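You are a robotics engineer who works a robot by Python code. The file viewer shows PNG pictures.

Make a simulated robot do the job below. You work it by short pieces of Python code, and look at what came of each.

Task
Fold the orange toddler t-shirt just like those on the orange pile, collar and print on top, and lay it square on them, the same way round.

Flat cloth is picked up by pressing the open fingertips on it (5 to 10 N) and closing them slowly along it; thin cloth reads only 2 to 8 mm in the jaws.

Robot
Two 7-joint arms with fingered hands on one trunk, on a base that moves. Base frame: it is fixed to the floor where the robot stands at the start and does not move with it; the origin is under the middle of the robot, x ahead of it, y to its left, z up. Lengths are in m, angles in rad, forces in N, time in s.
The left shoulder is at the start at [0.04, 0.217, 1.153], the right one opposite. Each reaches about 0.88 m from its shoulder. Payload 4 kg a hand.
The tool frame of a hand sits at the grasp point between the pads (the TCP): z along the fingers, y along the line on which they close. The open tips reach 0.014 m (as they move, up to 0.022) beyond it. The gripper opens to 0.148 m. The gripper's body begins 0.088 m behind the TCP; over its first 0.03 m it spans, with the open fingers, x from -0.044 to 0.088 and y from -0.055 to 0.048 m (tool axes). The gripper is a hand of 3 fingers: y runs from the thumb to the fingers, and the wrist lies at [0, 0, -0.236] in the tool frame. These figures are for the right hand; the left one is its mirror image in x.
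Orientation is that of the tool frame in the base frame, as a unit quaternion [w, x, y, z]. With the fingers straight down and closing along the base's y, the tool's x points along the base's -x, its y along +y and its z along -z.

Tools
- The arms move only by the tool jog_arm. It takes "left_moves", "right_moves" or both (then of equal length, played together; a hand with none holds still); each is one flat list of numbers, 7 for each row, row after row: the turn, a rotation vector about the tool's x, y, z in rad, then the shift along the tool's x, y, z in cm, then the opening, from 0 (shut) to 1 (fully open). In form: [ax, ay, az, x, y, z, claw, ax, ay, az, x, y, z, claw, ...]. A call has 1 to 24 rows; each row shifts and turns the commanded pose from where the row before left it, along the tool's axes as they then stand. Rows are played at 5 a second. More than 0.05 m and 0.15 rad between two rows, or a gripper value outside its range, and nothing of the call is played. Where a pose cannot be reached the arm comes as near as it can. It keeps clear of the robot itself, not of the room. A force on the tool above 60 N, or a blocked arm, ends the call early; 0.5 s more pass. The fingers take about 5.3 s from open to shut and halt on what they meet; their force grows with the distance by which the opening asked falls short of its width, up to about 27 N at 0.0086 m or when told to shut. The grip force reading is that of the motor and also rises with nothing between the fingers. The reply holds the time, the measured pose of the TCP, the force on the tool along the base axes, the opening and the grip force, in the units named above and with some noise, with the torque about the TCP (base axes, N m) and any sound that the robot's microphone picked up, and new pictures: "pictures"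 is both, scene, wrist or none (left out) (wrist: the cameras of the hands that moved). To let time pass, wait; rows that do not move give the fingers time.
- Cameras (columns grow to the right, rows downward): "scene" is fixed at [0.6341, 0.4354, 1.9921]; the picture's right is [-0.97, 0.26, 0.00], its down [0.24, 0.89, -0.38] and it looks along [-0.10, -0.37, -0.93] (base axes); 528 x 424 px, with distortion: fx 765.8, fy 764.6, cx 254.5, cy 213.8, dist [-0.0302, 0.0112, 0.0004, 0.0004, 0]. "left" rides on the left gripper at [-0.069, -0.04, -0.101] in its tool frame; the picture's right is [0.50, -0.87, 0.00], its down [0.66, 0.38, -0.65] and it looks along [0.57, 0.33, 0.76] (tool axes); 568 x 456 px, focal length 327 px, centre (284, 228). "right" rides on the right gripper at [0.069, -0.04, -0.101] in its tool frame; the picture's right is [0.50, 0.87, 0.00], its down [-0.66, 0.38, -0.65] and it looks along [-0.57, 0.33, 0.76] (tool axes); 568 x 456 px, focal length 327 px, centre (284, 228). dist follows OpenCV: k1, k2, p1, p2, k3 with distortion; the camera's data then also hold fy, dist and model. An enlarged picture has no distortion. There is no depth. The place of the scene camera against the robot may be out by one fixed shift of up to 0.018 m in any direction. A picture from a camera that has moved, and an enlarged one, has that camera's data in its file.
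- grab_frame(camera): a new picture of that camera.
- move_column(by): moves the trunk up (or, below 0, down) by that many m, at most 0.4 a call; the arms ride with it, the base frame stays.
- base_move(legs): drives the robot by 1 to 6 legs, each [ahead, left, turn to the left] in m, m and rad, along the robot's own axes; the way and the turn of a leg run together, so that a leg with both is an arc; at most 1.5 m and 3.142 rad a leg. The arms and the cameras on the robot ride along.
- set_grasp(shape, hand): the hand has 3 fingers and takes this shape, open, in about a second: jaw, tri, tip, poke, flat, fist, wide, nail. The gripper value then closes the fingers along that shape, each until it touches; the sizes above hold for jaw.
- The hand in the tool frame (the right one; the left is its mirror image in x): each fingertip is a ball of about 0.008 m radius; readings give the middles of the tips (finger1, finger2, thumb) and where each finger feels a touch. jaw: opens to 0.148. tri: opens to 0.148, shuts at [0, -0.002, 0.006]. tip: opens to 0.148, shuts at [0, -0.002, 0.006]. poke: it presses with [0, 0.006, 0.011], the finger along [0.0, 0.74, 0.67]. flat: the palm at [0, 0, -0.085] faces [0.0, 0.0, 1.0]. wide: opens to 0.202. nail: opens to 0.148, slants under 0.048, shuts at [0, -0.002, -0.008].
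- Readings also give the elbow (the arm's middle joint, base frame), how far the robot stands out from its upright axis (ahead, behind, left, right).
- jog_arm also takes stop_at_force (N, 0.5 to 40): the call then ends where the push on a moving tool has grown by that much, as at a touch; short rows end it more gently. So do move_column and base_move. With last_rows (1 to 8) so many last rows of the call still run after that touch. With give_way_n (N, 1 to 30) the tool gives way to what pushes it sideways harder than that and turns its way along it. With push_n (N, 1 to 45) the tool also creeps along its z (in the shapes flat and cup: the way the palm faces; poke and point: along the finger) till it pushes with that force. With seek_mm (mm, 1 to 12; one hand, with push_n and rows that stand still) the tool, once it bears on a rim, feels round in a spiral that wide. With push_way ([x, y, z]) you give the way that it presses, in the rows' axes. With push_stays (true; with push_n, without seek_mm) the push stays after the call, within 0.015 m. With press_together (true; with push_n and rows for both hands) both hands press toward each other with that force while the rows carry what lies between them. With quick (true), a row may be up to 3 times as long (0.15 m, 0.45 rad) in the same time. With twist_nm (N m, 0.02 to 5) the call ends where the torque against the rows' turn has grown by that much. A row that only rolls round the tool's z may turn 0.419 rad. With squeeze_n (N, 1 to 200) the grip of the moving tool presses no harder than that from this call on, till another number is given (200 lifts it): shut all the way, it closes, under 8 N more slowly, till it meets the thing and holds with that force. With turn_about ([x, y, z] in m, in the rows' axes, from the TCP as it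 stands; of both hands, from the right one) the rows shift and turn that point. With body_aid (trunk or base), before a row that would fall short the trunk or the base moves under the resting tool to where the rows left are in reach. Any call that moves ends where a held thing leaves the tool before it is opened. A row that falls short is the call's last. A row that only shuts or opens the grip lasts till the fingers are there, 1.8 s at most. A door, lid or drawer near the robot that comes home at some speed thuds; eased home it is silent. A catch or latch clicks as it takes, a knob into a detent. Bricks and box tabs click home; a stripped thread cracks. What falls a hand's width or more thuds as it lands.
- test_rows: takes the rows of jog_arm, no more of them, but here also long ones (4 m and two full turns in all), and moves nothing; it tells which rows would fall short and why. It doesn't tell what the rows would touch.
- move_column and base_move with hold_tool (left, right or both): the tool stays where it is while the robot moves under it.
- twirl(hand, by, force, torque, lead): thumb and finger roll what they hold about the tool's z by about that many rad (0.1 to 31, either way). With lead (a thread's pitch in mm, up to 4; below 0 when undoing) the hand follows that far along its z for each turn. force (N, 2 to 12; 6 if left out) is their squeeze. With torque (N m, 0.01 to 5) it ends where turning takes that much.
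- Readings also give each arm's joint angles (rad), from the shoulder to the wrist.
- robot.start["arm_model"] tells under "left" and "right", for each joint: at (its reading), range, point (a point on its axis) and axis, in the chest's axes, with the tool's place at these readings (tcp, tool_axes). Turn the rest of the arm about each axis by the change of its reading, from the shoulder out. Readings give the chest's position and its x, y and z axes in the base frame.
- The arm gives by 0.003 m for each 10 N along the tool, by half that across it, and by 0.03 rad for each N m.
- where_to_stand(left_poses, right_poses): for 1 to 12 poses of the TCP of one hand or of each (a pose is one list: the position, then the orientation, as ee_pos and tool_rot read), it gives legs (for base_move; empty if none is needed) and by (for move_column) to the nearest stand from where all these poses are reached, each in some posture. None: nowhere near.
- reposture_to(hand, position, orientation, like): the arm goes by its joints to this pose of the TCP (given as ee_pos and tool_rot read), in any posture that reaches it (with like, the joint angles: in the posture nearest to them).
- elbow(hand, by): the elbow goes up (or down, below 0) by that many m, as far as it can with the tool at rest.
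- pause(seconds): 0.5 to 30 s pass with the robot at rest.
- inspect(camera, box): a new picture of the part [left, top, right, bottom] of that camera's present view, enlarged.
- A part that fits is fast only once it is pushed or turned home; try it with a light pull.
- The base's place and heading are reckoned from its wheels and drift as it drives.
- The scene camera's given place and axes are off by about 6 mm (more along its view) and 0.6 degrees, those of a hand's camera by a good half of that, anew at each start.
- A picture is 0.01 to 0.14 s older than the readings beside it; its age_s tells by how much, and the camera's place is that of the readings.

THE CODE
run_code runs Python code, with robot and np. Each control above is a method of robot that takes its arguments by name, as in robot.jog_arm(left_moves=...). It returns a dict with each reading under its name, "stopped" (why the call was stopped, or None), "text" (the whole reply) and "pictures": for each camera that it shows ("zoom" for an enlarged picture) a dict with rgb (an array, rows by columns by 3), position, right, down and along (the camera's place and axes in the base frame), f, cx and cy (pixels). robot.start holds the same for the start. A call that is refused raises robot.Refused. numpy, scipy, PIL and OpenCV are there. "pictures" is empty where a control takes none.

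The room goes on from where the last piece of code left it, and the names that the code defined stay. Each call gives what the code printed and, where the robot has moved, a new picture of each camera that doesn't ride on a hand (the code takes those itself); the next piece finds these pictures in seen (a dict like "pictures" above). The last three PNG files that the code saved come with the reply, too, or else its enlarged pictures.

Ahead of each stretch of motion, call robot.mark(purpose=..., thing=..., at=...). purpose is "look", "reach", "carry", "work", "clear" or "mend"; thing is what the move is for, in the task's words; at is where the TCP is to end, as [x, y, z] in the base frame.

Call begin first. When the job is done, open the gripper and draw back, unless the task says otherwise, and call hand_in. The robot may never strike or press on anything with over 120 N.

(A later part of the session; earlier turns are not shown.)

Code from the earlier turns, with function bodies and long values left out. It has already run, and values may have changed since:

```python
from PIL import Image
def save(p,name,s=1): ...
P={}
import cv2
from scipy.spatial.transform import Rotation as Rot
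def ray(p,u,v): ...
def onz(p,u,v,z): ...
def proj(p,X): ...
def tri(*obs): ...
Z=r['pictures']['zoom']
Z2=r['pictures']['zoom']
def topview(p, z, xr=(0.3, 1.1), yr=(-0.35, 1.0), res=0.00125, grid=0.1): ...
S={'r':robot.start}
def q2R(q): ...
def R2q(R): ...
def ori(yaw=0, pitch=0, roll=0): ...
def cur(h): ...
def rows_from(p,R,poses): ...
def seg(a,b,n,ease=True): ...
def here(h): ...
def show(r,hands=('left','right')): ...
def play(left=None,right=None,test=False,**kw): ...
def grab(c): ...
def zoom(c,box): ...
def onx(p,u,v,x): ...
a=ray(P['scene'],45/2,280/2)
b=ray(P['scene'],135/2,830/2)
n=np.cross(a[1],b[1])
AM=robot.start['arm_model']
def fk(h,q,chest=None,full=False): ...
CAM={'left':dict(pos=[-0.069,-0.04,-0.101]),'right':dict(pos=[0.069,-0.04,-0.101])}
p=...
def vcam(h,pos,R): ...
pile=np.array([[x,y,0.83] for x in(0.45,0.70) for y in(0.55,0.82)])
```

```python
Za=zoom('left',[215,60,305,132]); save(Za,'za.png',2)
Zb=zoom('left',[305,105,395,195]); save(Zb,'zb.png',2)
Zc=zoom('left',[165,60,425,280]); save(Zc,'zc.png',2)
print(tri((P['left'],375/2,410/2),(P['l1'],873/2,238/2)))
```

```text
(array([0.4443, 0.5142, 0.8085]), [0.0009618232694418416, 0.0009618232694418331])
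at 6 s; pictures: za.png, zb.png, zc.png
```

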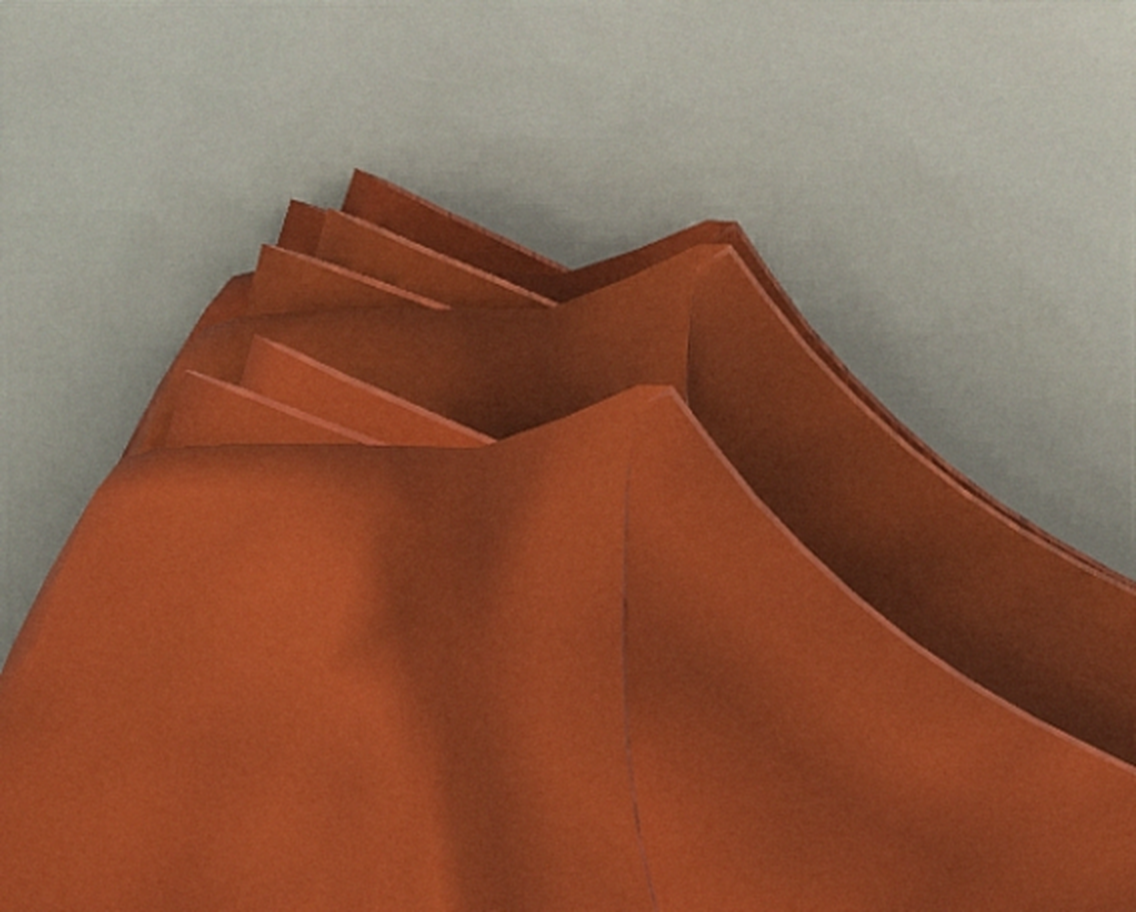

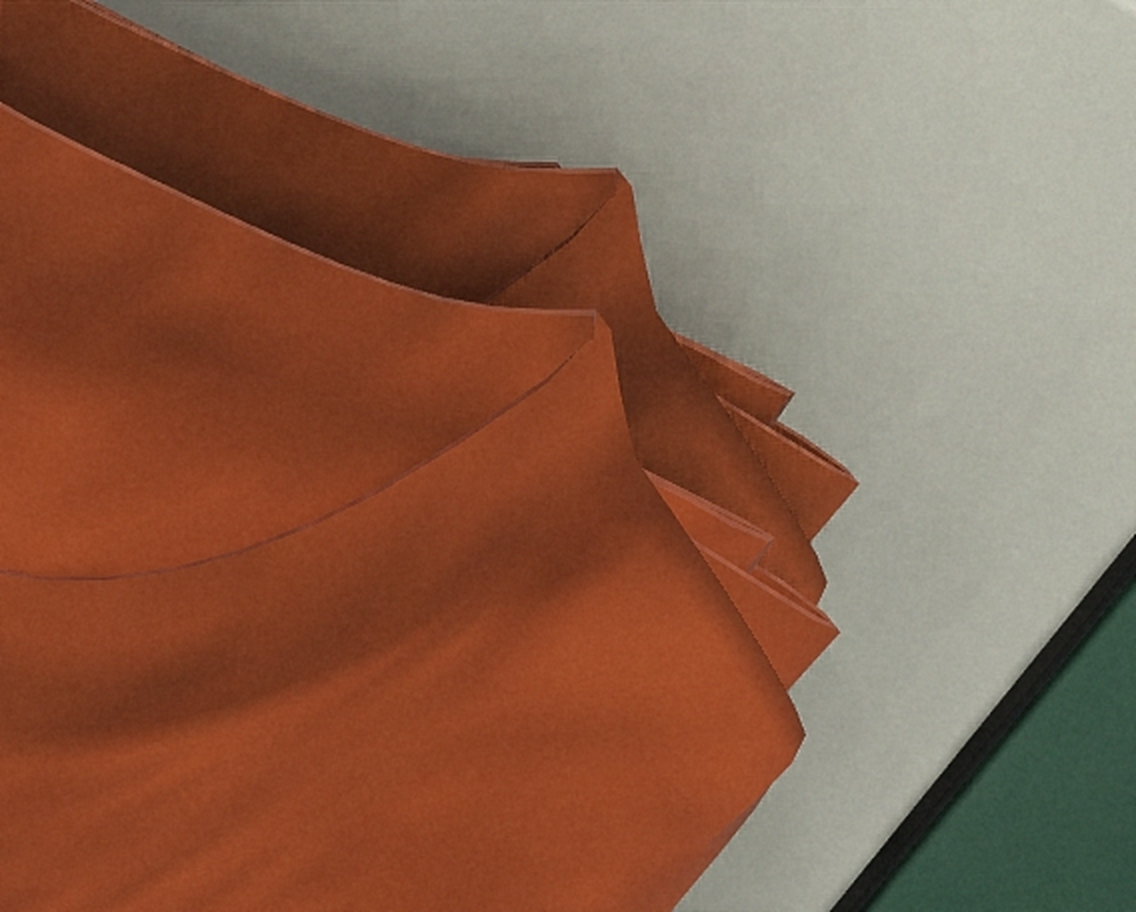

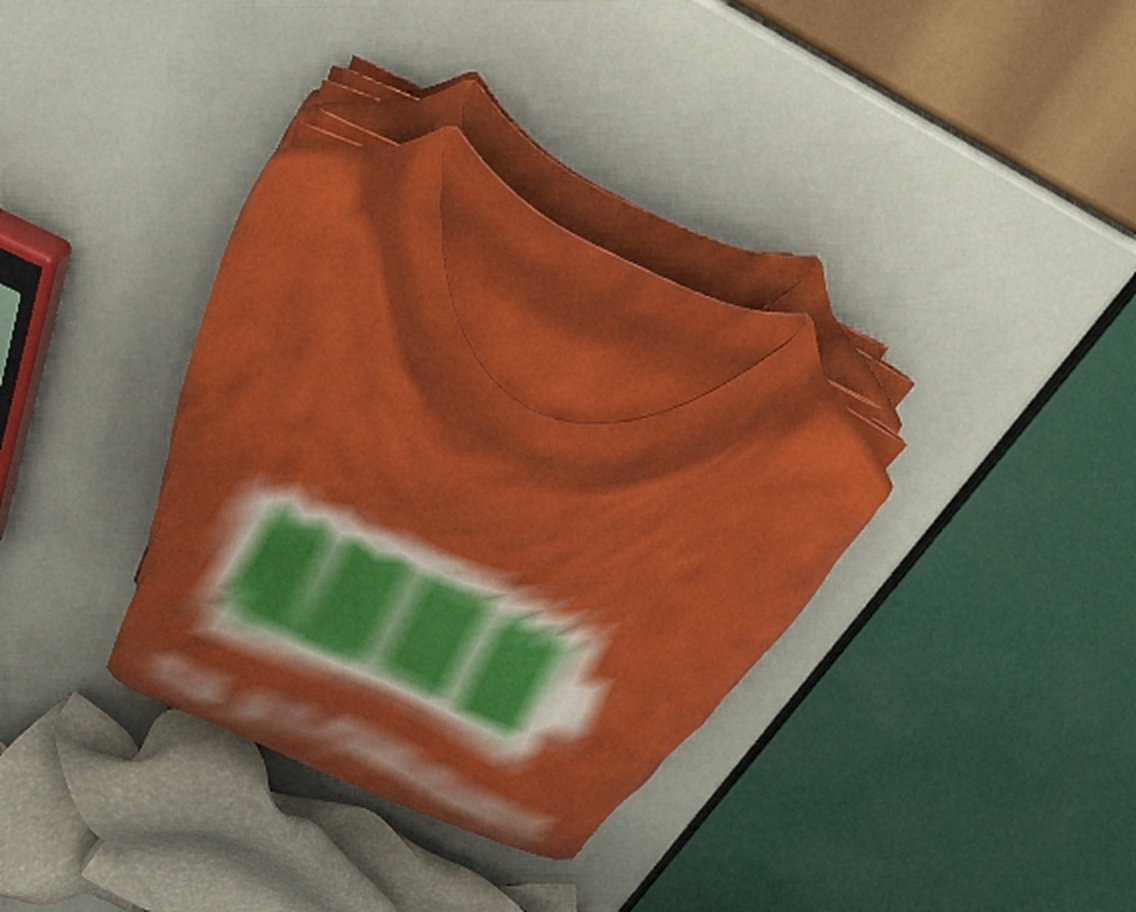

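```python
for nm,a,b in [('top collar',(224,236),(603,318)),('low collar',(252,198),(624,175)),('top shoulder',(254,328),(804,737)),('top hem',(274,308),(838,632)),('low hem',(300,272),(857,483)),('lowest',(299,250),(793,394))]:
    print(nm,tri((Z,*a),(Zb,b[0]/2,b[1]/2)))
for z in (0.835,0.845):
    print(z)
    for nm,u,v in [('far shoulder',277,152),('far collar',452,127),('near collar',808,316),('near shoulder',892,487),('near fold',572,857),('far fold',108,668),('far side',205,310),('near side',760,665),('mid fold',330,785)]:
        print('  ',nm,onz(Zc,u/2,v/2,z))
Image.fromarray(topview(P['s1'],0.806,xr=(0.38,0.95),yr=(-0.1,0.4),res=0.0006,grid=0.05)).save('t_s1.png')
Image.fromarray(topview(Z2,0.806,xr=(0.38,0.95),yr=(-0.1,0.4),res=0.0006,grid=0.05)).save('t_z2.png')
```

```text
top collar (array([0.5219, 0.5539, 0.8598]), [0.0007803584782334037, 0.0007803584782332286])
low collar (array([0.5233, 0.5473, 0.839 ]), [0.0013251657786463498, 0.0013251657786464209])
top shoulder (array([0.4824, 0.5796, 0.8648]), [0.0006748860652298713, 0.0006748860652297242])
top hem (array([0.4825, 0.572 , 0.8554]), [0.0005278833418844117, 0.0005278833418844692])
low hem (array([0.4833, 0.5646, 0.835 ]), [0.0008151815615134184, 0.000815181561513407])
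lowest (array([0.4908, 0.5623, 0.8266]), [0.00020107516552867773, 0.00020107516552843202])
0.835
   far shoulder [0.6492 0.5868 0.835 ]
   far collar [0.6132 0.5618 0.835 ]
   near collar [0.5154 0.562  0.835 ]
   near shoulder [0.4704 0.5917 0.835 ]
   near fold [0.4822 0.7604 0.835 ]
   far fold [0.647  0.7653 0.835 ]
   far side [0.6535 0.634  0.835 ]
   near side [0.4698 0.6595 0.835 ]
   mid fold [0.5664 0.7741 0.835 ]
0.845
   far shoulder [0.6477 0.5828 0.845 ]
   far collar [0.6127 0.5586 0.845 ]
   near collar [0.5179 0.5588 0.845 ]
   near shoulder [0.4743 0.5876 0.845 ]
   near fold [0.4857 0.7512 0.845 ]
   far fold [0.6455 0.7559 0.845 ]
   far side [0.6518 0.6286 0.845 ]
   near side [0.4737 0.6534 0.845 ]
   mid fold [0.5673 0.7645 0.845 ]
at 6 s; pictures: t_s1.png, t_z2.png
```

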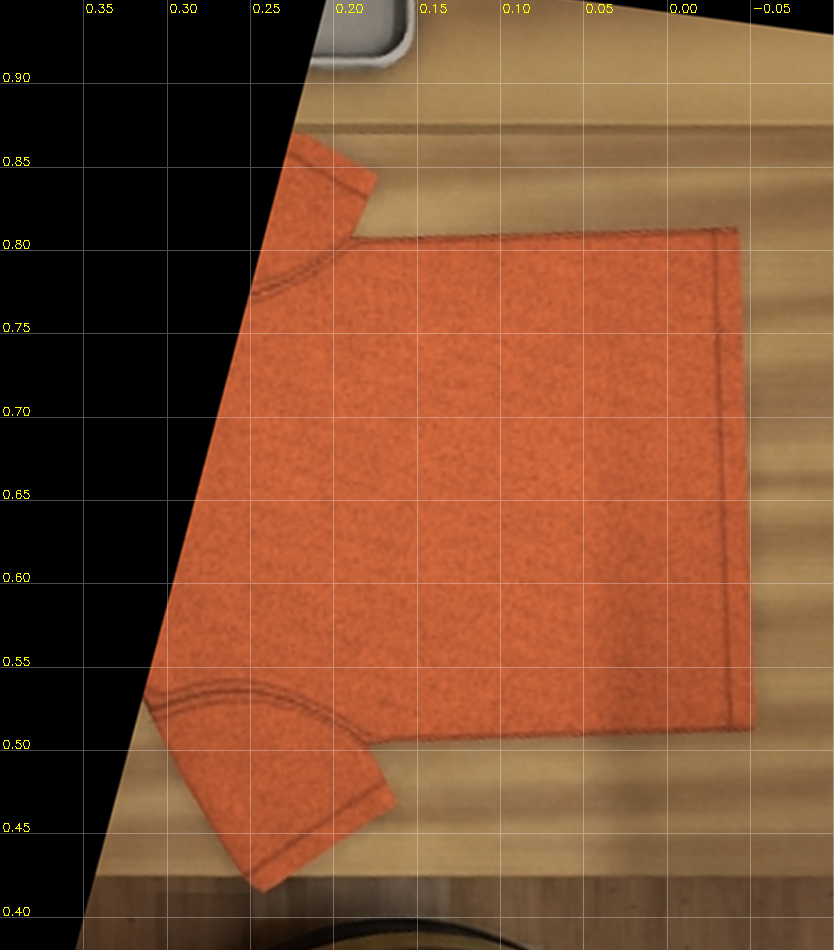

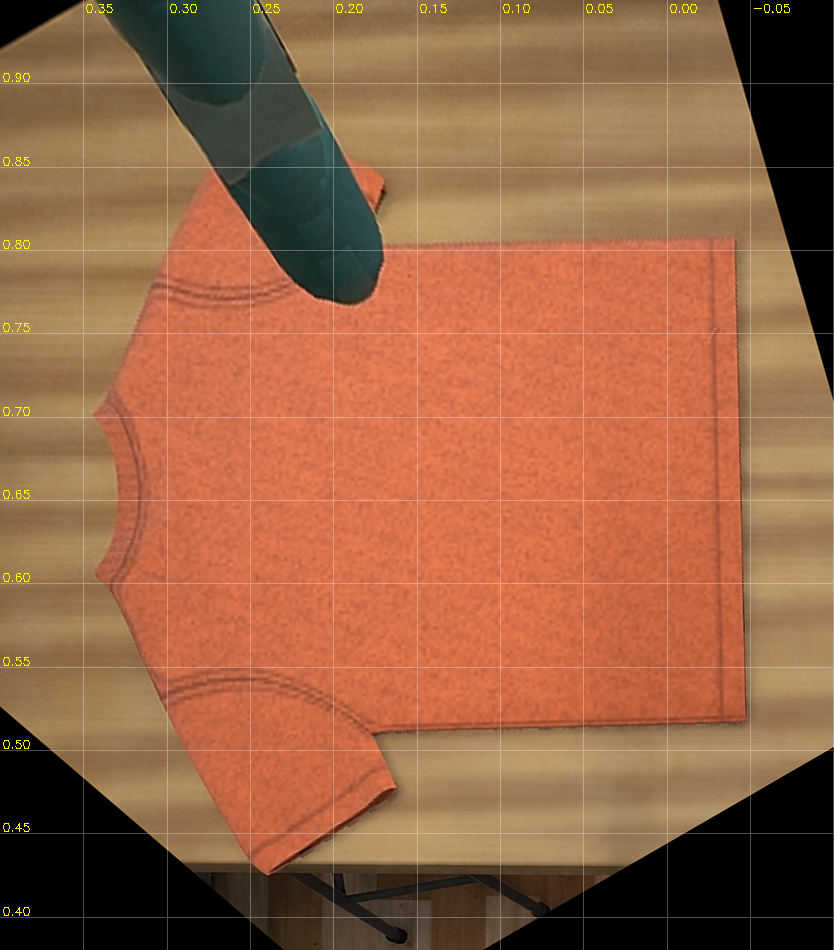

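```python
p=P['scene']
for nm,u,v,zs in [('base rim',697,560,(0.05,0.15,0.25)),('base top',716,510,(0.2,0.3)),('col foot',752,480,(0.25,0.3,0.35)),('col foot2',800,655,(0.25,0.3,0.35)),('col top',890,110,(0.85,0.95,1.0)),('col top2',1005,385,(0.85,0.95,1.0))]:
    print(nm,[onz(p,u/2,v/2,z).round(3).tolist() for z in zs])
def pose(pos,R): return [*map(float,pos),*R2q(R)]
for pit in (0,15,25):
    r=robot.where_to_stand(left_poses=[pose([0.86,0.25,0.82],ori(90,pit)),pose([0.46,0.24,0.82],ori(90,pit))],right_poses=[pose([0.79,-0.025,0.82],ori(-90,pit)),pose([0.53,-0.025,0.82],ori(-90,pit))])
    print(pit,r['text'])
for h in AM:
    pts=np.array(AM[h]['point']); print(np.linalg.norm(pts[3]-pts[1]),np.linalg.norm(pts[5]-pts[3]),np.linalg.norm(pts[6]-pts[5]))
Zs=zoom('scene',[330,0,528,400]); save(Zs,'zs.png',2)
```

```text
base rim [[0.239, -0.085, 0.05], [0.259, -0.058, 0.15], [0.279, -0.031, 0.25]]
base top [[0.227, -0.1, 0.2], [0.25, -0.07, 0.3]]
col foot [[0.184, -0.111, 0.25], [0.197, -0.095, 0.3], [0.21, -0.079, 0.35]]
col foot2 [[0.199, 0.11, 0.25], [0.211, 0.119, 0.3], [0.224, 0.128, 0.35]]
col top [[0.111, -0.223, 0.85], [0.157, -0.165, 0.95], [0.18, -0.136, 1.0]]
col top2 [[0.113, 0.052, 0.85], [0.159, 0.085, 0.95], [0.181, 0.102, 1.0]]
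0 legs: [[0.3, 0.15, 0.0]]
by: -0.3
15 legs: [[0.225, 0.15, 0.0]]
by: -0.3
25 legs: [[0.225, 0.3, 0.0], [0.0, 0.0, -0.262]]
by: -0.3
0.3665045975155018 0.27937175948903636 0.05500090908339606
0.3665658740253926 0.2793854326911122 0.05500145452622139
at 6 s; pictures: scene, zs.png
```

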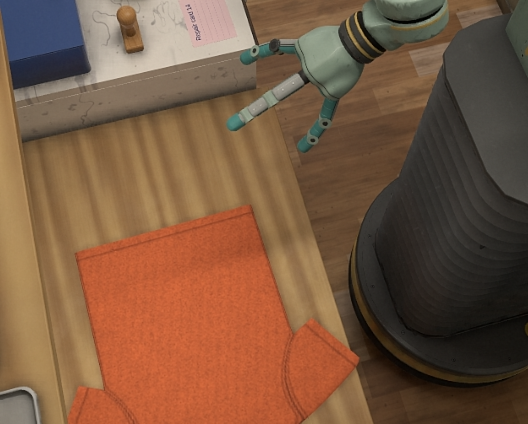

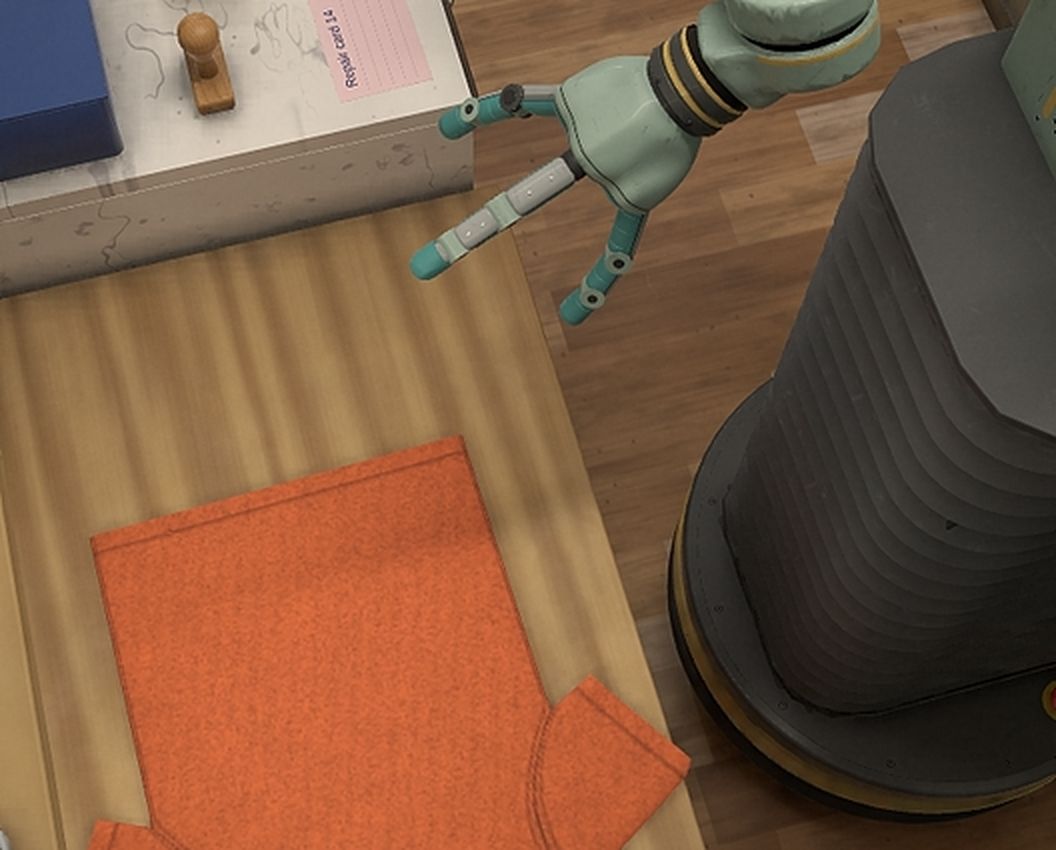

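```python
from scipy.optimize import least_squares
def fk_c(h,q):
    m=AM[h]; T=np.eye(4); pts=[]
    for i in range(7):
        ax=np.array(m['axis'][i]); ax=ax/np.linalg.norm(ax); pt=np.array(m['point'][i])
        pts.append(T[:3,:3]@pt+T[:3,3])
        Ri=cv2.Rodrigues(ax*(q[i]-m['at'][i]))[0]; Ti=np.eye(4); Ti[:3,:3]=Ri; Ti[:3,3]=pt-Ri@pt; T=T@Ti
    return T[:3,:3]@np.array(m['tcp'])+T[:3,3], T[:3,:3]@np.array(m['tool_axes']).T, np.array(pts)
def ik(h,pos,R,base,q0,dz=0):
    Rb=Rot.from_euler('z',base[2],degrees=True); c=np.array([base[0],base[1],1.148+dz])+Rb.apply([0.0095,0.006,0])
    pl=Rb.inv().apply(np.array(pos)-c); Rl=(Rb.inv()*R).as_matrix()
    lo,hi=np.array(AM[h]['range']).T
    def f(q):
        a,B,pts=fk_c(h,q)
        return np.r_[(a-pl)*100,Rot.from_matrix(Rl.T@B).as_rotvec()*20,(q-q0)*0.05]
    s=least_squares(f,np.clip(q0,lo+0.06,hi-0.06),bounds=(lo+0.05,hi-0.05))
    a,B,pts=fk_c(h,s.x)
    return s.x,np.linalg.norm(s.fun[:3])/100,np.linalg.norm(s.fun[3:6])/20,Rb.apply(pts)+c
def chain(h,items,q=None):
    q=np.array(S['r'][h+'_joint angles']) if q is None else q
    for pos,o,base,dz in items:
        q,e,er,pts=ik(h,pos,ori(*o),base,q,dz); print(h,pos,o,'q',q.round(2),'err %.3f %.3f'%(e,er),'elb',pts[3].round(2))
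    return q
A=(0.11,0.11,0); B=(0.2,0.11,-5)
for dz in (0,-0.07):
    print(dz)
    chain('left',[([0.5,0.4,0.95],(0,0),A,dz),([0.455,0.235,0.825],(30,0),A,dz),([0.57,0.235,0.93],(30,0),A,dz),([0.68,0.235,0.835],(30,-10),A,dz),([0.68,0.235,0.835],(30,-20),A,dz),([0.855,0.245,0.825],(-30,0),B,dz),([0.855,0.245,0.825],(90,0),B,dz),([0.63,0.245,0.84],(90,30),B,dz)])
    chain('right',[([0.53,-0.03,0.95],(-20,20),A,dz),([0.54,-0.02,0.825],(-45,0),A,dz),([0.62,-0.02,0.835],(-45,-20),A,dz),([0.785,-0.02,0.825],(-75,0),B,dz),([0.70,-0.02,0.835],(-75,30),B,dz)])
```

```text
0
left [0.5, 0.4, 0.95] (0, 0) q [ 1.62  1.07 -1.5   2.2  -2.16  2.02 -1.11] err 0.000 0.000 elb [0.36 0.64 1.16]
left [0.455, 0.235, 0.825] (30, 0) q [ 1.17  0.6  -1.44  2.3  -2.6   2.11 -0.12] err 0.000 0.000 elb [0.45 0.51 1.03]
left [0.57, 0.235, 0.93] (30, 0) q [ 1.45  0.54 -1.35  1.91 -2.38  2.18 -0.46] err 0.000 0.000 elb [0.48 0.5  1.12]
left [0.68, 0.235, 0.835] (30, -10) q [ 1.37  0.3  -1.45  1.11 -2.32  2.04 -0.93] err 0.000 0.000 elb [0.51 0.41 1.08]
left [0.68, 0.235, 0.835] (30, -20) q [ 1.4   0.17 -1.54  0.75 -2.25  2.18 -1.21] err 0.000 0.000 elb [0.51 0.36 1.09]
left [0.855, 0.245, 0.825] (-30, 0) q [ 1.4   0.35 -1.53  0.92 -2.24  1.77 -1.98] err 0.000 0.000 elb [0.62 0.39 1.09]
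left [0.855, 0.245, 0.825] (90, 0) q [ 1.27  0.32 -1.17  0.92 -2.64  2.   -0.04] err 0.000 0.000 elb [0.61 0.38 1.06]
left [0.63, 0.245, 0.84] (90, 30) q [ 1.94  0.37 -2.51  2.44 -2.81  1.35  2.03] err 0.003 0.038 elb [0.6  0.41 1.25]
right [0.53, -0.03, 0.95] (-20, 20) q [ 1.57  0.68 -1.48  2.38 -2.55  2.07  2.9 ] err 0.000 0.000 elb [ 0.46 -0.31  1.15]
right [0.54, -0.02, 0.825] (-45, 0) q [ 1.15  0.59 -1.31  2.   -2.62  2.15  2.95] err 0.000 0.000 elb [ 0.45 -0.28  1.03]
right [0.62, -0.02, 0.835] (-45, -20) q [ 1.31  0.38 -1.39  1.24 -2.38  2.26  2.42] err 0.000 0.000 elb [ 0.49 -0.21  1.06]
right [0.785, -0.02, 0.825] (-75, 0) q [ 1.25  0.24 -1.24  1.16 -2.66  2.06  2.95] err 0.000 0.000 elb [ 0.57 -0.19  1.04]
right [0.7, -0.02, 0.835] (-75, 30) q [ 0.88  0.54 -0.88  1.9  -2.81  1.95  2.95] err 0.026 0.358 elb [ 0.47 -0.3   0.96]
-0.07
left [0.5, 0.4, 0.95] (0, 0) q [ 1.79  1.05 -1.48  2.14 -2.08  2.18 -1.21] err 0.000 0.000 elb [0.36 0.63 1.13]
left [0.455, 0.235, 0.825] (30, 0) q [ 1.31  0.59 -1.34  2.34 -2.46  2.23 -0.12] err 0.000 0.000 elb [0.47 0.51 1.01]
left [0.57, 0.235, 0.93] (30, 0) q [ 1.6   0.53 -1.32  1.87 -2.3   2.28 -0.52] err 0.000 0.000 elb [0.48 0.49 1.1 ]
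left [0.68, 0.235, 0.835] (30, -10) q [ 1.5   0.32 -1.47  1.15 -2.28  2.15 -0.96] err 0.000 0.000 elb [0.51 0.42 1.06]
left [0.68, 0.235, 0.835] (30, -20) q [ 1.53  0.2  -1.58  0.82 -2.21  2.29 -1.23] err 0.000 0.000 elb [0.52 0.37 1.07]
left [0.855, 0.245, 0.825] (-30, 0) q [ 1.53  0.37 -1.56  0.98 -2.2   1.88 -2.  ] err 0.000 0.000 elb [0.62 0.4  1.07]
left [0.855, 0.245, 0.825] (90, 0) q [ 1.39  0.34 -1.2   0.98 -2.63  2.14 -0.08] err 0.000 0.000 elb [0.62 0.39 1.03]
left [0.63, 0.245, 0.84] (90, 30) q [ 1.82  0.64 -2.02  2.46 -2.65  1.7   1.49] err 0.009 0.047 elb [0.58 0.49 1.15]
right [0.53, -0.03, 0.95] (-20, 20) q [ 1.71  0.67 -1.37  2.34 -2.39  2.16  2.81] err 0.000 0.000 elb [ 0.45 -0.31  1.13]
right [0.54, -0.02, 0.825] (-45, 0) q [ 1.31  0.6  -1.29  2.04 -2.51  2.24  2.95] err 0.000 0.000 elb [ 0.46 -0.28  1.  ]
right [0.62, -0.02, 0.835] (-45, -20) q [ 1.45  0.4  -1.43  1.29 -2.3   2.35  2.41] err 0.000 0.000 elb [ 0.5  -0.21  1.04]
right [0.785, -0.02, 0.825] (-75, 0) q [ 1.38  0.26 -1.27  1.2  -2.58  2.16  2.94] err 0.000 0.000 elb [ 0.57 -0.2   1.02]
right [0.7, -0.02, 0.835] (-75, 30) q [ 1.07  0.53 -0.92  1.95 -2.81  2.16  2.95] err 0.025 0.329 elb [ 0.51 -0.29  0.94]
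at 6 s; pictures: none, as the robot has not moved
```

```python
pl=seg(here('left'),([0.36,0.10,0.90],ori(3),0.23),20)
pr=seg(here('right'),([0.425,-0.125,0.90],ori(90),0.23),20)
r=robot.test_rows(left_moves=rows_from(*cur('left'),pl),right_moves=rows_from(*cur('right'),pr)); print(r['text'])
```

```text
every row is in reach
left fingertips at the last pose, as now bent (base frame): [[0.428, 0.145, 0.894], [0.286, 0.138, 0.894], [0.364, 0.019, 0.894]]
right fingertips at the last pose, as now bent (base frame): [[0.384, -0.196, 0.894], [0.384, -0.054, 0.894], [0.507, -0.125, 0.894]]
at 6 s; pictures: scene
```

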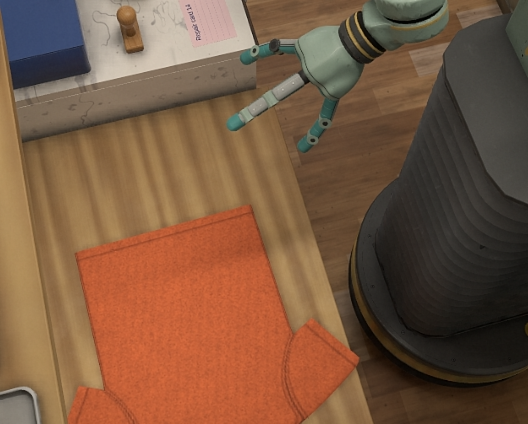

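```python
robot.mark(purpose="reach",thing="orange t-shirt, near sleeve and hem corner",at=[0.47,0.21,0.90])
r=play(left=pl,right=pr)
r=robot.base_move(legs=[[0.11,0.114,0.0]]); S['r']=r; print(r['text'])
P['l2']=grab('left'); P['r2']=grab('right'); P['s2']=grab('scene')
save(P['l2'],'l2.png',2); save(P['r2'],'r2.png',2)
```

```text
t 11.4 stopped: None
  left [0.3598 0.101  0.8999] z [ 0.  0. -1.] y [-0.05  1.    0.  ] F [0.2, -0.1, 0.5] w 0.0357 g 0.1 elb [0.366, 0.378, 1.109]
  right [ 0.4255 -0.1252  0.9001] z [ 0. -0. -1.] y [-1.  0.  0.] F [0.2, -0.3, -0.1] w 0.0341 g 0.1 elb [0.359, -0.391, 1.196]
time: 13.6
left_ee_pos: [0.4669, 0.2147, 0.9]
left_tool_rot: [0.002, -0.025, 1.0, 0.001]
left_wrist_force: [-0.7, 0.3, 0.2]
left_ft_torque: [-0.05, -0.12, 0.02]
left_grip_width: 0.0357
left_gripper_force: 0.1
left_shape: jaw
left_fingertips: [[-0.0224, 0.0123, 0.0068], [0.0205, 0.0118, 0.0064], [-0.0003, -0.0251, 0.006]]
left_joint angles: [1.424, 0.539, -1.456, 2.274, -2.353, 2.077, -0.504]
left_elbow: [0.473, 0.492, 1.109]
right_ee_pos: [0.5329, -0.0117, 0.9005]
right_tool_rot: [0.001, 0.708, -0.706, -0.001]
right_wrist_force: [0.0, -0.2, -0.2]
right_ft_torque: [0.01, 0.01, 0.01]
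right_grip_width: 0.0341
right_gripper_force: 0.1
right_shape: jaw
right_fingertips: [[0.0223, 0.013, 0.0057], [-0.0227, 0.0128, 0.0061], [-0.0009, -0.0248, 0.0061]]
right_joint angles: [1.724, 0.578, -1.826, 2.054, -2.021, 1.625, 0.969]
right_elbow: [0.469, -0.278, 1.196]
trunk travel left (down, up): [-0.324, 0.181]
robot x, y, heading: [0.1073, 0.1142, 0.0]
stands out: [0.49, 0.28, 0.44, 0.46]
chest position: [0.113, 0.112, 1.153]
chest axes: [[1.0, 0.0029, -0.0041], [-0.0029, 1.0, 0.0005], [0.0041, -0.0005, 1.0]]
at 14 s; pictures: scene, l2.png, r2.png
```

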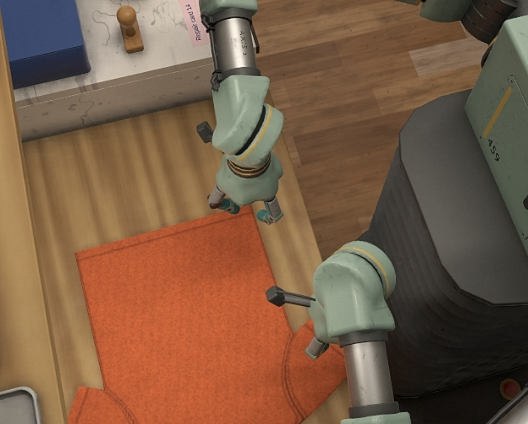

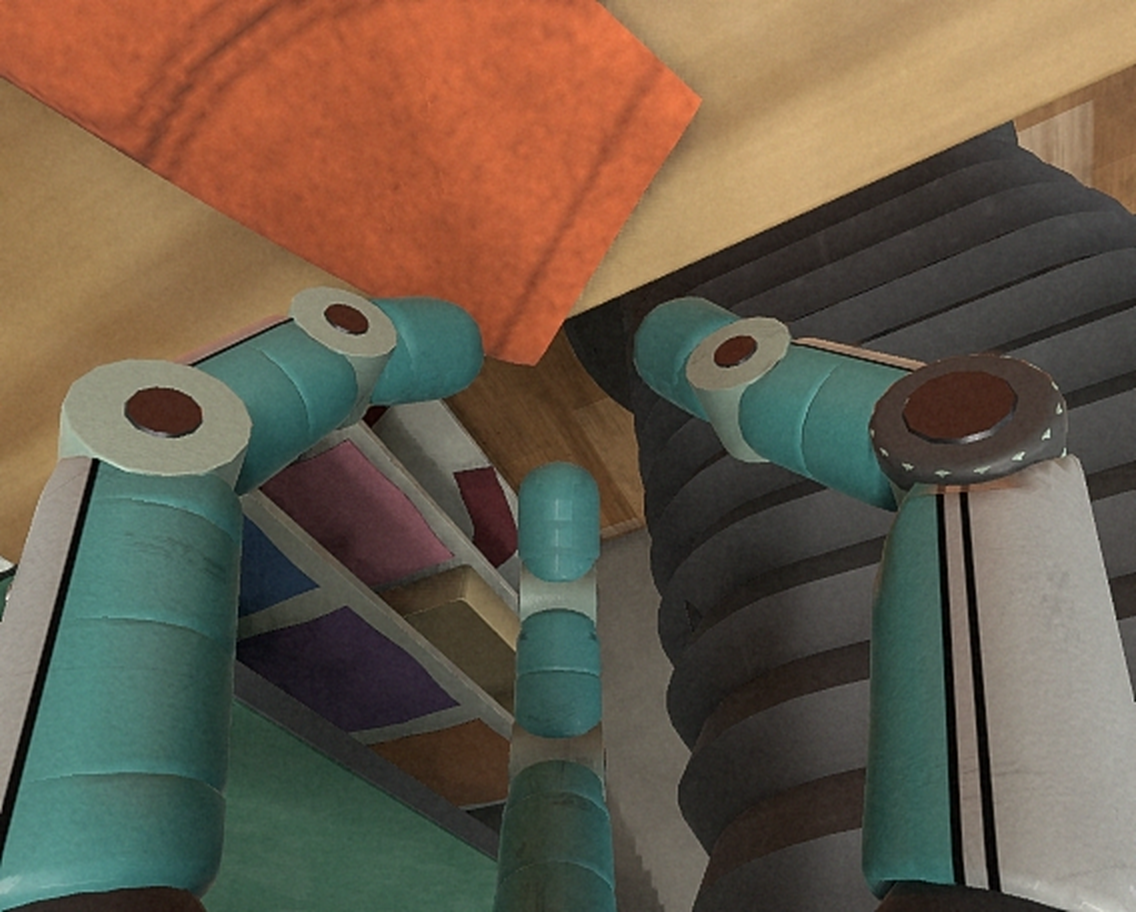

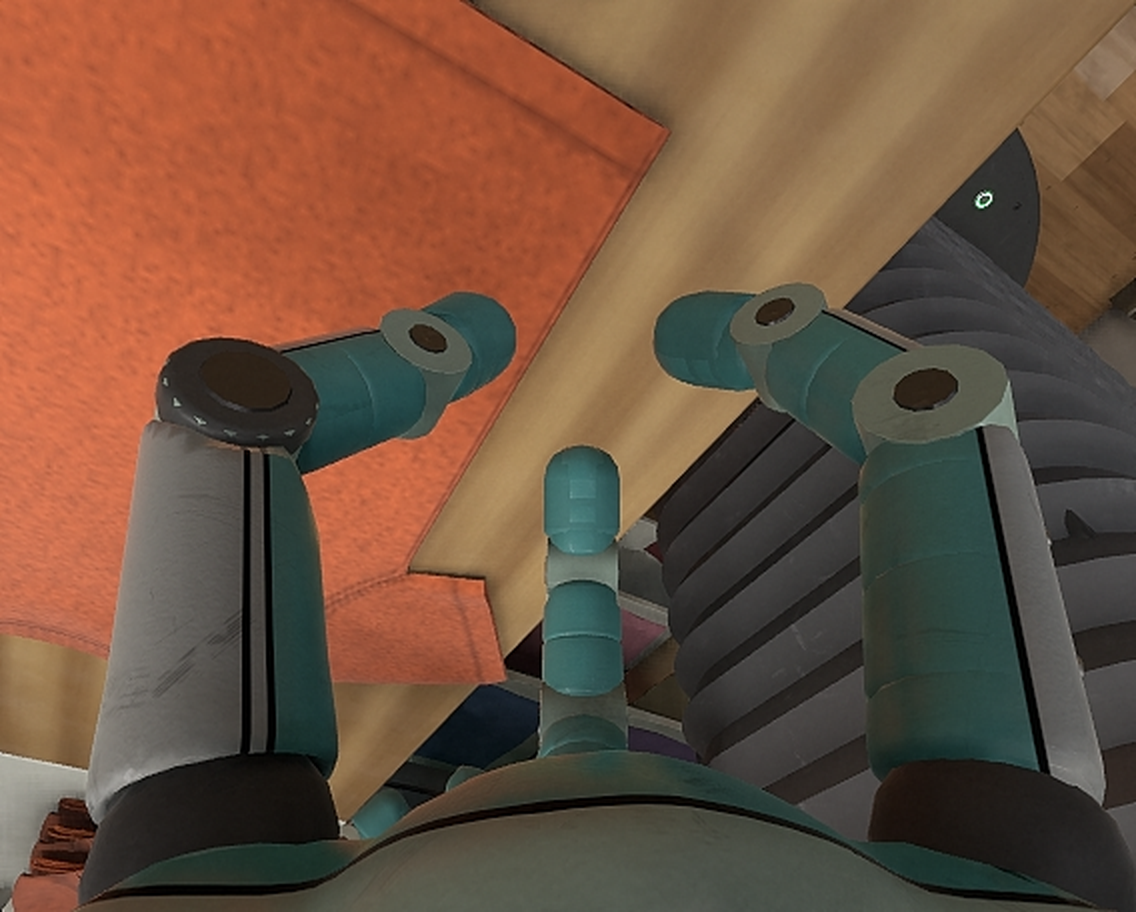

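```python
print('hem corner',tri((P['right'],477/2,287/2),(P['r2'],668/2,130/2)))
print('cuff low',tri((P['right'],753/2,372/2),(P['l2'],701/2,100/2),(P['r2'],484/2,579/2)))
print('cuff low l2 r2',tri((P['l2'],701/2,100/2),(P['r2'],484/2,579/2)))
print('tip',tri((P['left'],828/2,204/2),(P['l2'],538/2,365/2)),tri((P['r2'],506/2,681/2),(P['l2'],538/2,365/2)))
print('armpit',tri((P['right'],744/2,413/2),(P['r2'],410/2,570/2)))
for z in (0.795,0.80,0.805):
    print(z,'hem',onz(P['r2'],334,65,z),'side',onz(P['r2'],265,176,z),'cufflow',onz(P['l2'],350.5,50,z),'tip',onz(P['l2'],269,182.5,z),'edge',onz(P['l2'],400,105,z),onz(P['r2'],470,107,z))
```

```text
hem corner (array([ 0.5218, -0.0476,  0.7979]), [0.0018155571945922563, 0.00181555719459223])
cuff low (array([0.4801, 0.1659, 0.7968]), [0.00124134368077879, 0.0010542516124615864, 0.0016183679724838447])
cuff low l2 r2 (array([0.4797, 0.1656, 0.7957]), [0.0011274714948891612, 0.0011274714948891205])
tip (array([0.4327, 0.2437, 0.8112]), [0.00030245716883998145, 0.0003024571688399185]) (array([0.424 , 0.2496, 0.7939]), [0.0003595379709768293, 0.0003595379709769939])
armpit (array([0.5134, 0.1854, 0.7936]), [0.0035944136550343266, 0.003594413655034195])
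0.795 hem [ 0.5211 -0.049   0.795 ] side [0.5205 0.0381 0.795 ] cufflow [0.4807 0.1657 0.795 ] tip [0.4242 0.2493 0.795 ] edge [0.4372 0.1485 0.795 ] [ 0.4317 -0.0724  0.795 ]
0.8 hem [ 0.5223 -0.0498  0.8   ] side [0.5217 0.0352 0.8   ] cufflow [0.482 0.166 0.8  ] tip [0.4269 0.2475 0.8   ] edge [0.4396 0.1492 0.8   ] [ 0.4351 -0.0726  0.8   ]
0.805 hem [ 0.5236 -0.0505  0.805 ] side [0.523  0.0324 0.805 ] cufflow [0.4834 0.1663 0.805 ] tip [0.4297 0.2458 0.805 ] edge [0.442 0.15  0.805] [ 0.4385 -0.0728  0.805 ]
at 14 s; pictures: none, as the robot has not moved
```

```python
Zr2=zoom('right',[0,380,70,450]); save(Zr2,'zr2.png',2)
Zr3=zoom('right',[190,130,370,290]); save(Zr3,'zr3.png',2)
Zl3=zoom('left',[190,130,370,290]); save(Zl3,'zl3.png',2)
for z in (Zr2,Zr3,Zl3): print({k:v for k,v in z.items() if k!='rgb'})
```

```text
{'position': array([ 0.5737, -0.0801,  1.002 ]), 'right': array([-0.8643, -0.503 ,  0.0027]), 'down': array([-0.3783,  0.6535,  0.6556]), 'along': array([-0.3316,  0.5656, -0.7551]), 'f': 2127.3, 'cx': 1850.1, 'cy': -990.2, 'age_s': 0.085}
{'position': array([ 0.5737, -0.0801,  1.002 ]), 'right': array([-0.8643, -0.503 ,  0.0027]), 'down': array([-0.3783,  0.6535,  0.6556]), 'along': array([-0.3316,  0.5656, -0.7551]), 'f': 930.7, 'cx': 295.4, 'cy': 279.3, 'age_s': 0.085}
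{'position': array([0.537 , 0.1783, 1.0005]), 'right': array([-0.4552, -0.8903, -0.0034]), 'down': array([-0.675 ,  0.3427,  0.6533]), 'along': array([-0.5805,  0.2997, -0.7571]), 'f': 930.7, 'cx': 295.4, 'cy': 279.3, 'age_s': 0.087}
at 14 s; pictures: zr2.png, zr3.png, zl3.png
```

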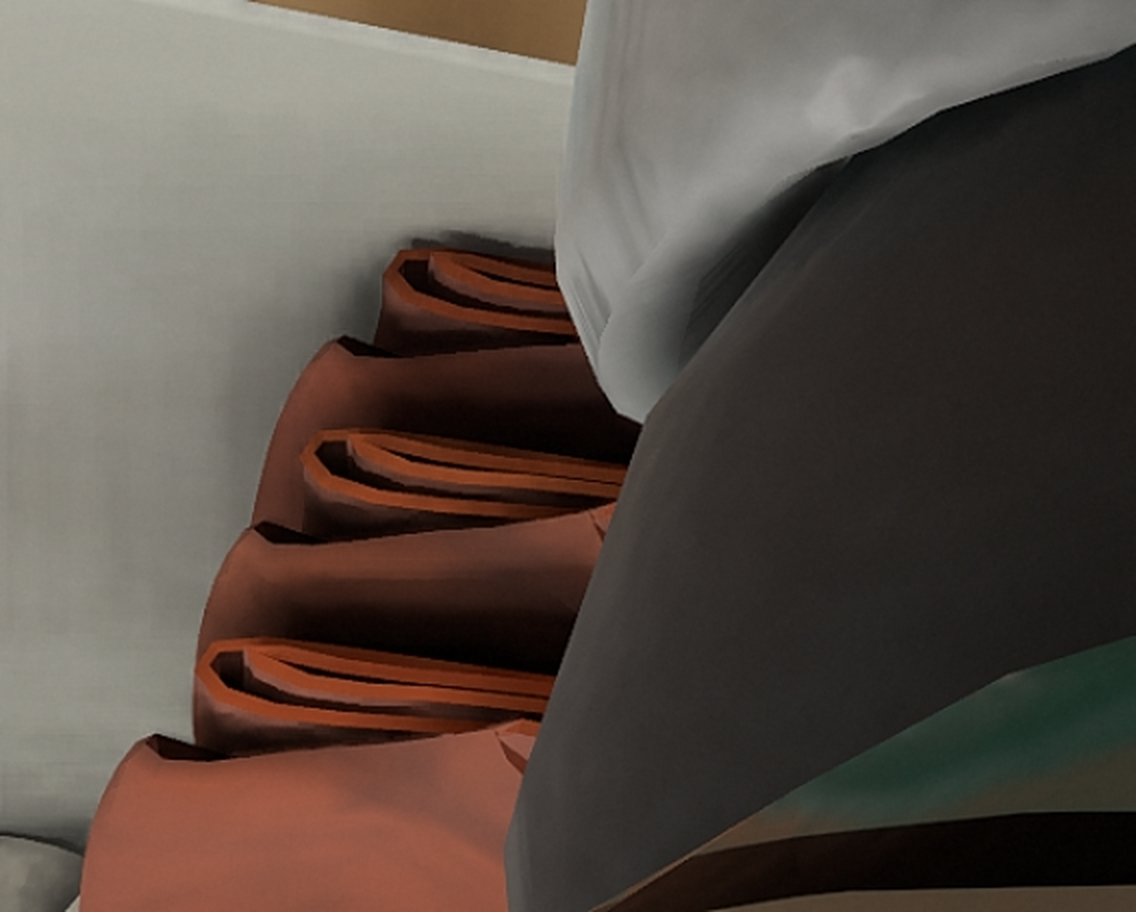

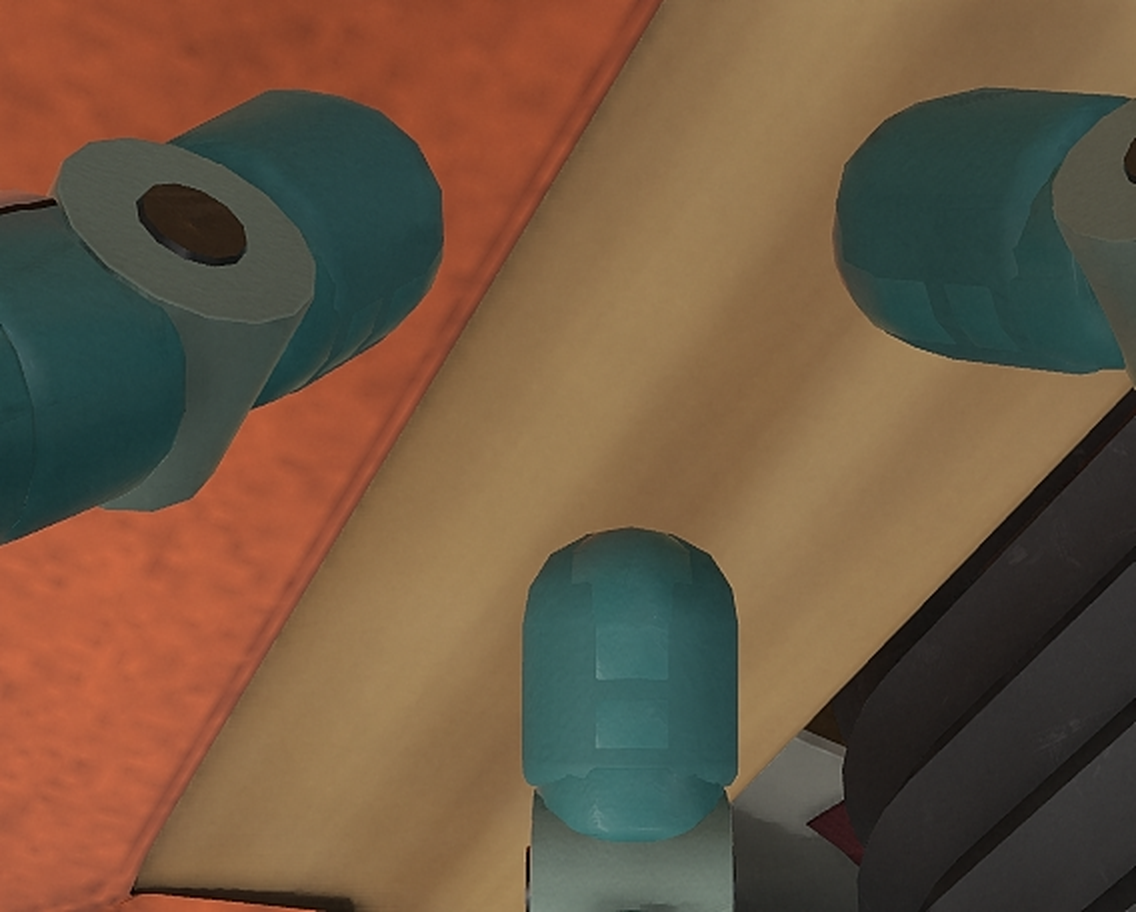

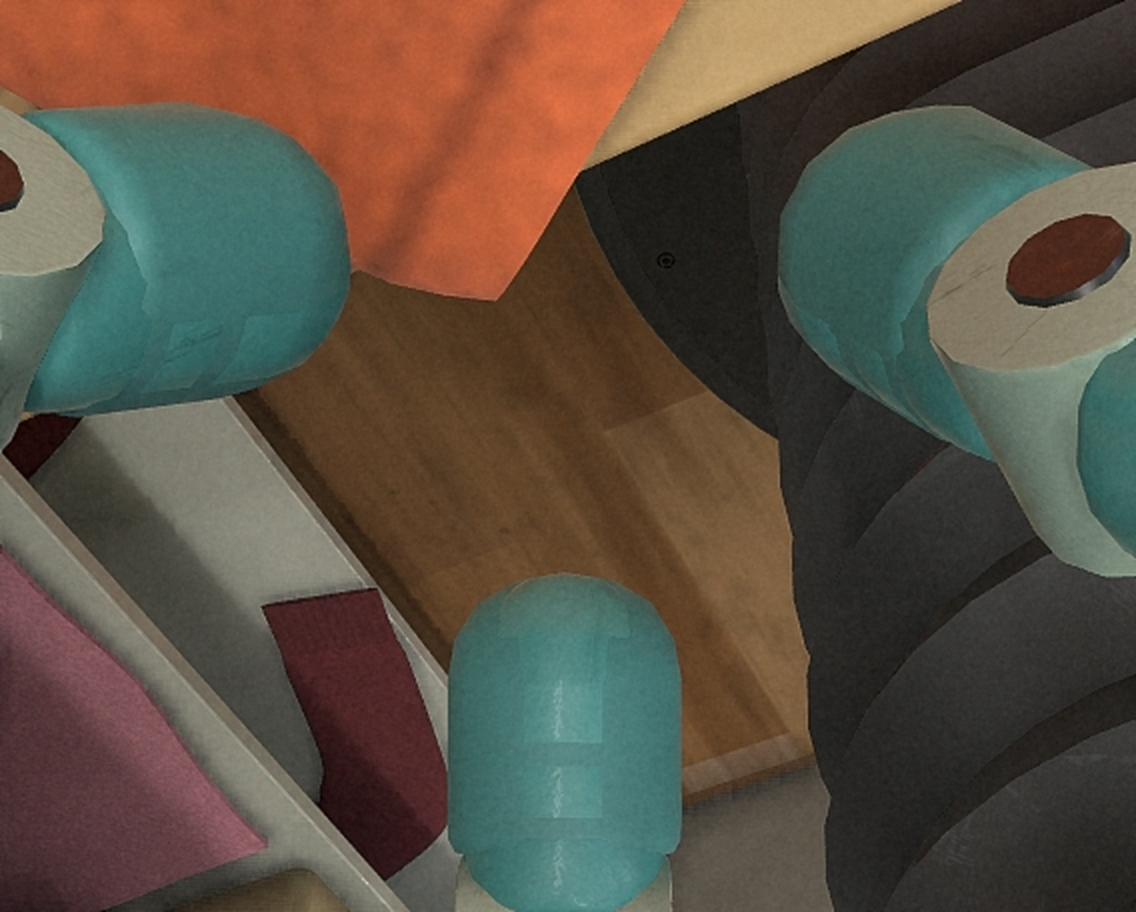

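```python
FR={'scene':(P['scene'],'scene',0),'left':(P['left'],'left',0),'right':(P['right'],'right',0),'r1':(P['r1'],'right',0),'l1':(P['l1'],'left',0),
    'l2':(P['l2'],'left',1),'r2':(P['r2'],'right',1),'Z':(Z,'left',0),'Zb':(Zb,'left',0),'Za':(Za,'left',0),'Zr2':(Zr2,'right',1),'Zr3':(Zr3,'right',1),'Zl3':(Zl3,'left',1),'Z2':(Z2,'right',0)}
OBS={'hemN':[('scene',501,410),('right',477,287),('r2',668,130)],'hemF':[('scene',152,507),('right',355,540),('r1',597,42)],
'pitN':[('scene',585,668),('right',744,413),('r2',410,570)],'cufN':[('scene',624,636),('right',753,374),('l2',701,100),('r2',484,579)],
'tipN':[('left',828,204),('right',882,367),('l2',538,365),('r2',506,681),('scene',718,718)],'pitF':[('scene',208,778),('r1',832,203)],'cufF':[('scene',158,773),('r1',790,210)],
'wc':[('left',375,410),('l1',873,238)],
'tc':[('Z',448,472),('Zb',603,318)],'lc':[('Z',504,396),('Zb',624,175)],'ts':[('Z',508,656),('Zb',804,737)],'th':[('Z',548,616),('Zb',838,632)],'lh':[('Z',600,544),('Zb',857,483)],
'fth':[('Za',188,371),('Zr2',200,672)],'fmh':[('Za',263,245),('Zr2',302,458)],'flh':[('Za',355,170),('Zr2',385,280)],'fts':[('Za',125,458),('Zr2',140,742)]}
ONT=['hemN','hemF','pitN','cufN','pitF','cufF']
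EDGE=[('left',530,335),('left',1100,42),('l1',1060,5),('l1',878,238),('l2',800,210),('l2',1130,65),('right',390,73),('right',985,436),('r2',940,214),('r2',345,815),('scene',570,285),('scene',680,645)]
WEDGE=[('left',375,405),('left',5,18),('l1',462,2),('l1',873,236),('right',705,745),('right',928,598),('Zr2',255,2),('Zr2',572,68)]
TIPS=[('Zr3','right',[0,-0.0251,0.006],315,215),('Zr3','right',[0.0217,0.0125,0.006],967,228),('Zr3','right',[-0.0217,0.0125,0.006],631,635),
      ('Zl3','left',[0,-0.0252,0.006],920,245),('Zl3','left',[-0.0218,0.0126,0.006],207,250),('Zl3','left',[0.0218,0.0126,0.006],565,690)]
r2state=S['r']
def corr(p,c,odo=None):
    M=np.array([p['right'],p['down'],p['along']],float).T
    M2=M@Rot.from_rotvec(c[:3]).as_matrix(); pos=np.array(p['position'])+M@c[3:6]
    if odo is not None:
        Rz=Rot.from_euler('z',odo[2]).as_matrix(); b=np.array([0.107,0.114,0]); pos=Rz@(pos-b)+b+[odo[0],odo[1],0]; M2=Rz@M2
    q=dict(p); q.update(position=pos,right=M2[:,0],down=M2[:,1],along=M2[:,2]); return q
names=list(OBS); X0=np.array([tri(*[(FR[f][0],u/2,v/2) for f,u,v in OBS[n]])[0] for n in names])
def unpack(x): return {'scene':x[:6],'left':x[6:12],'right':x[12:18]},x[18:21],x[21],x[22],x[23],x[24],x[25:].reshape(-1,3)
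def res(x):
    C,odo,zt,xe,yw,zw,X=unpack(x); cams={k:corr(p,C[c],odo if o else None) for k,(p,c,o) in FR.items()}; out=[]
    for n,Xi in zip(names,X):
        for f,u,v in OBS[n]:
            sg=0.8*max(1,0.8*cams[f]['f']/(326 if f!='scene' else 766))
            out+=list((proj(cams[f],Xi)[0][0]-[u/2,v/2])/sg)
        if n in ONT: out.append((Xi[2]-zt-0.003)/0.001)
        if n=='wc': out.append((Xi[2]-zw)/0.002)
    for f,u,v in EDGE: out.append((onz(cams[f],u/2,v/2,zt)[0]-xe)/0.0015)
    for f,u,v in WEDGE: out.append((onz(cams[f],u/2,v/2,zw)[1]-yw)/0.002)
    for f,h,t,u,v in TIPS:
        Xi=np.array(r2state[h+'_ee_pos'])+q2R(r2state[h+'_tool_rot']).apply(t)
        out+=list((proj(corr(FR[f][0],C[h]),Xi)[0][0]-[u/2,v/2])/5)
    out+=list(C['scene']/np.r_[[0.008]*3,[0.01]*3])+list(C['left']/np.r_[[0.005]*3,[0.003]*3])+list(C['right']/np.r_[[0.005]*3,[0.003]*3])+list(odo/[0.002,0.002,0.004])
    return np.array(out)
x0=np.r_[np.zeros(21),0.795,0.435,0.515,0.8,X0.ravel()]
s=least_squares(res,x0,loss='soft_l1',x_scale=0.003); CC,odo,zt,xe,yw,zw,X=unpack(s.x)
print(CC,odo,zt,xe,yw,zw,np.abs(s.fun).max(),np.sqrt(np.mean(s.fun**2)))
for n,Xi in zip(names,X): print(n,Xi)
PT=dict(zip(names,X))
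```

```text
{'scene': array([-0.0054, -0.0046,  0.0022, -0.0064, -0.0014, -0.0003]), 'left': array([ 0.0041, -0.0009, -0.0009,  0.0017,  0.0004,  0.0058]), 'right': array([-0.0015, -0.0002, -0.0047, -0.0027,  0.0032, -0.0043])} [ 0.0008 -0.0012  0.0018] 0.7983864346271593 0.43668767708909595 0.5153575857422293 0.7993028802870424 5.397473548056271 0.8999350751618479
hemN [ 0.5253 -0.0483  0.8016]
hemF [ 0.8247 -0.0398  0.8013]
pitN [0.5159 0.1811 0.801 ]
cufN [0.4811 0.166  0.802 ]
tipN [0.4285 0.2443 0.8038]
pitF [0.8221 0.1888 0.8015]
cufF [0.8591 0.1754 0.8019]
wc [0.4401 0.5169 0.7996]
tc [0.5186 0.5569 0.8522]
lc [0.5201 0.5502 0.8314]
ts [0.4787 0.583  0.8569]
th [0.4788 0.5753 0.8473]
lh [0.4797 0.5677 0.827 ]
fth [0.6427 0.5742 0.8452]
fmh [0.6435 0.5699 0.8249]
flh [0.6421 0.567  0.807 ]
fts [0.6444 0.5802 0.8509]
at 14 s; pictures: none, as the robot has not moved
```

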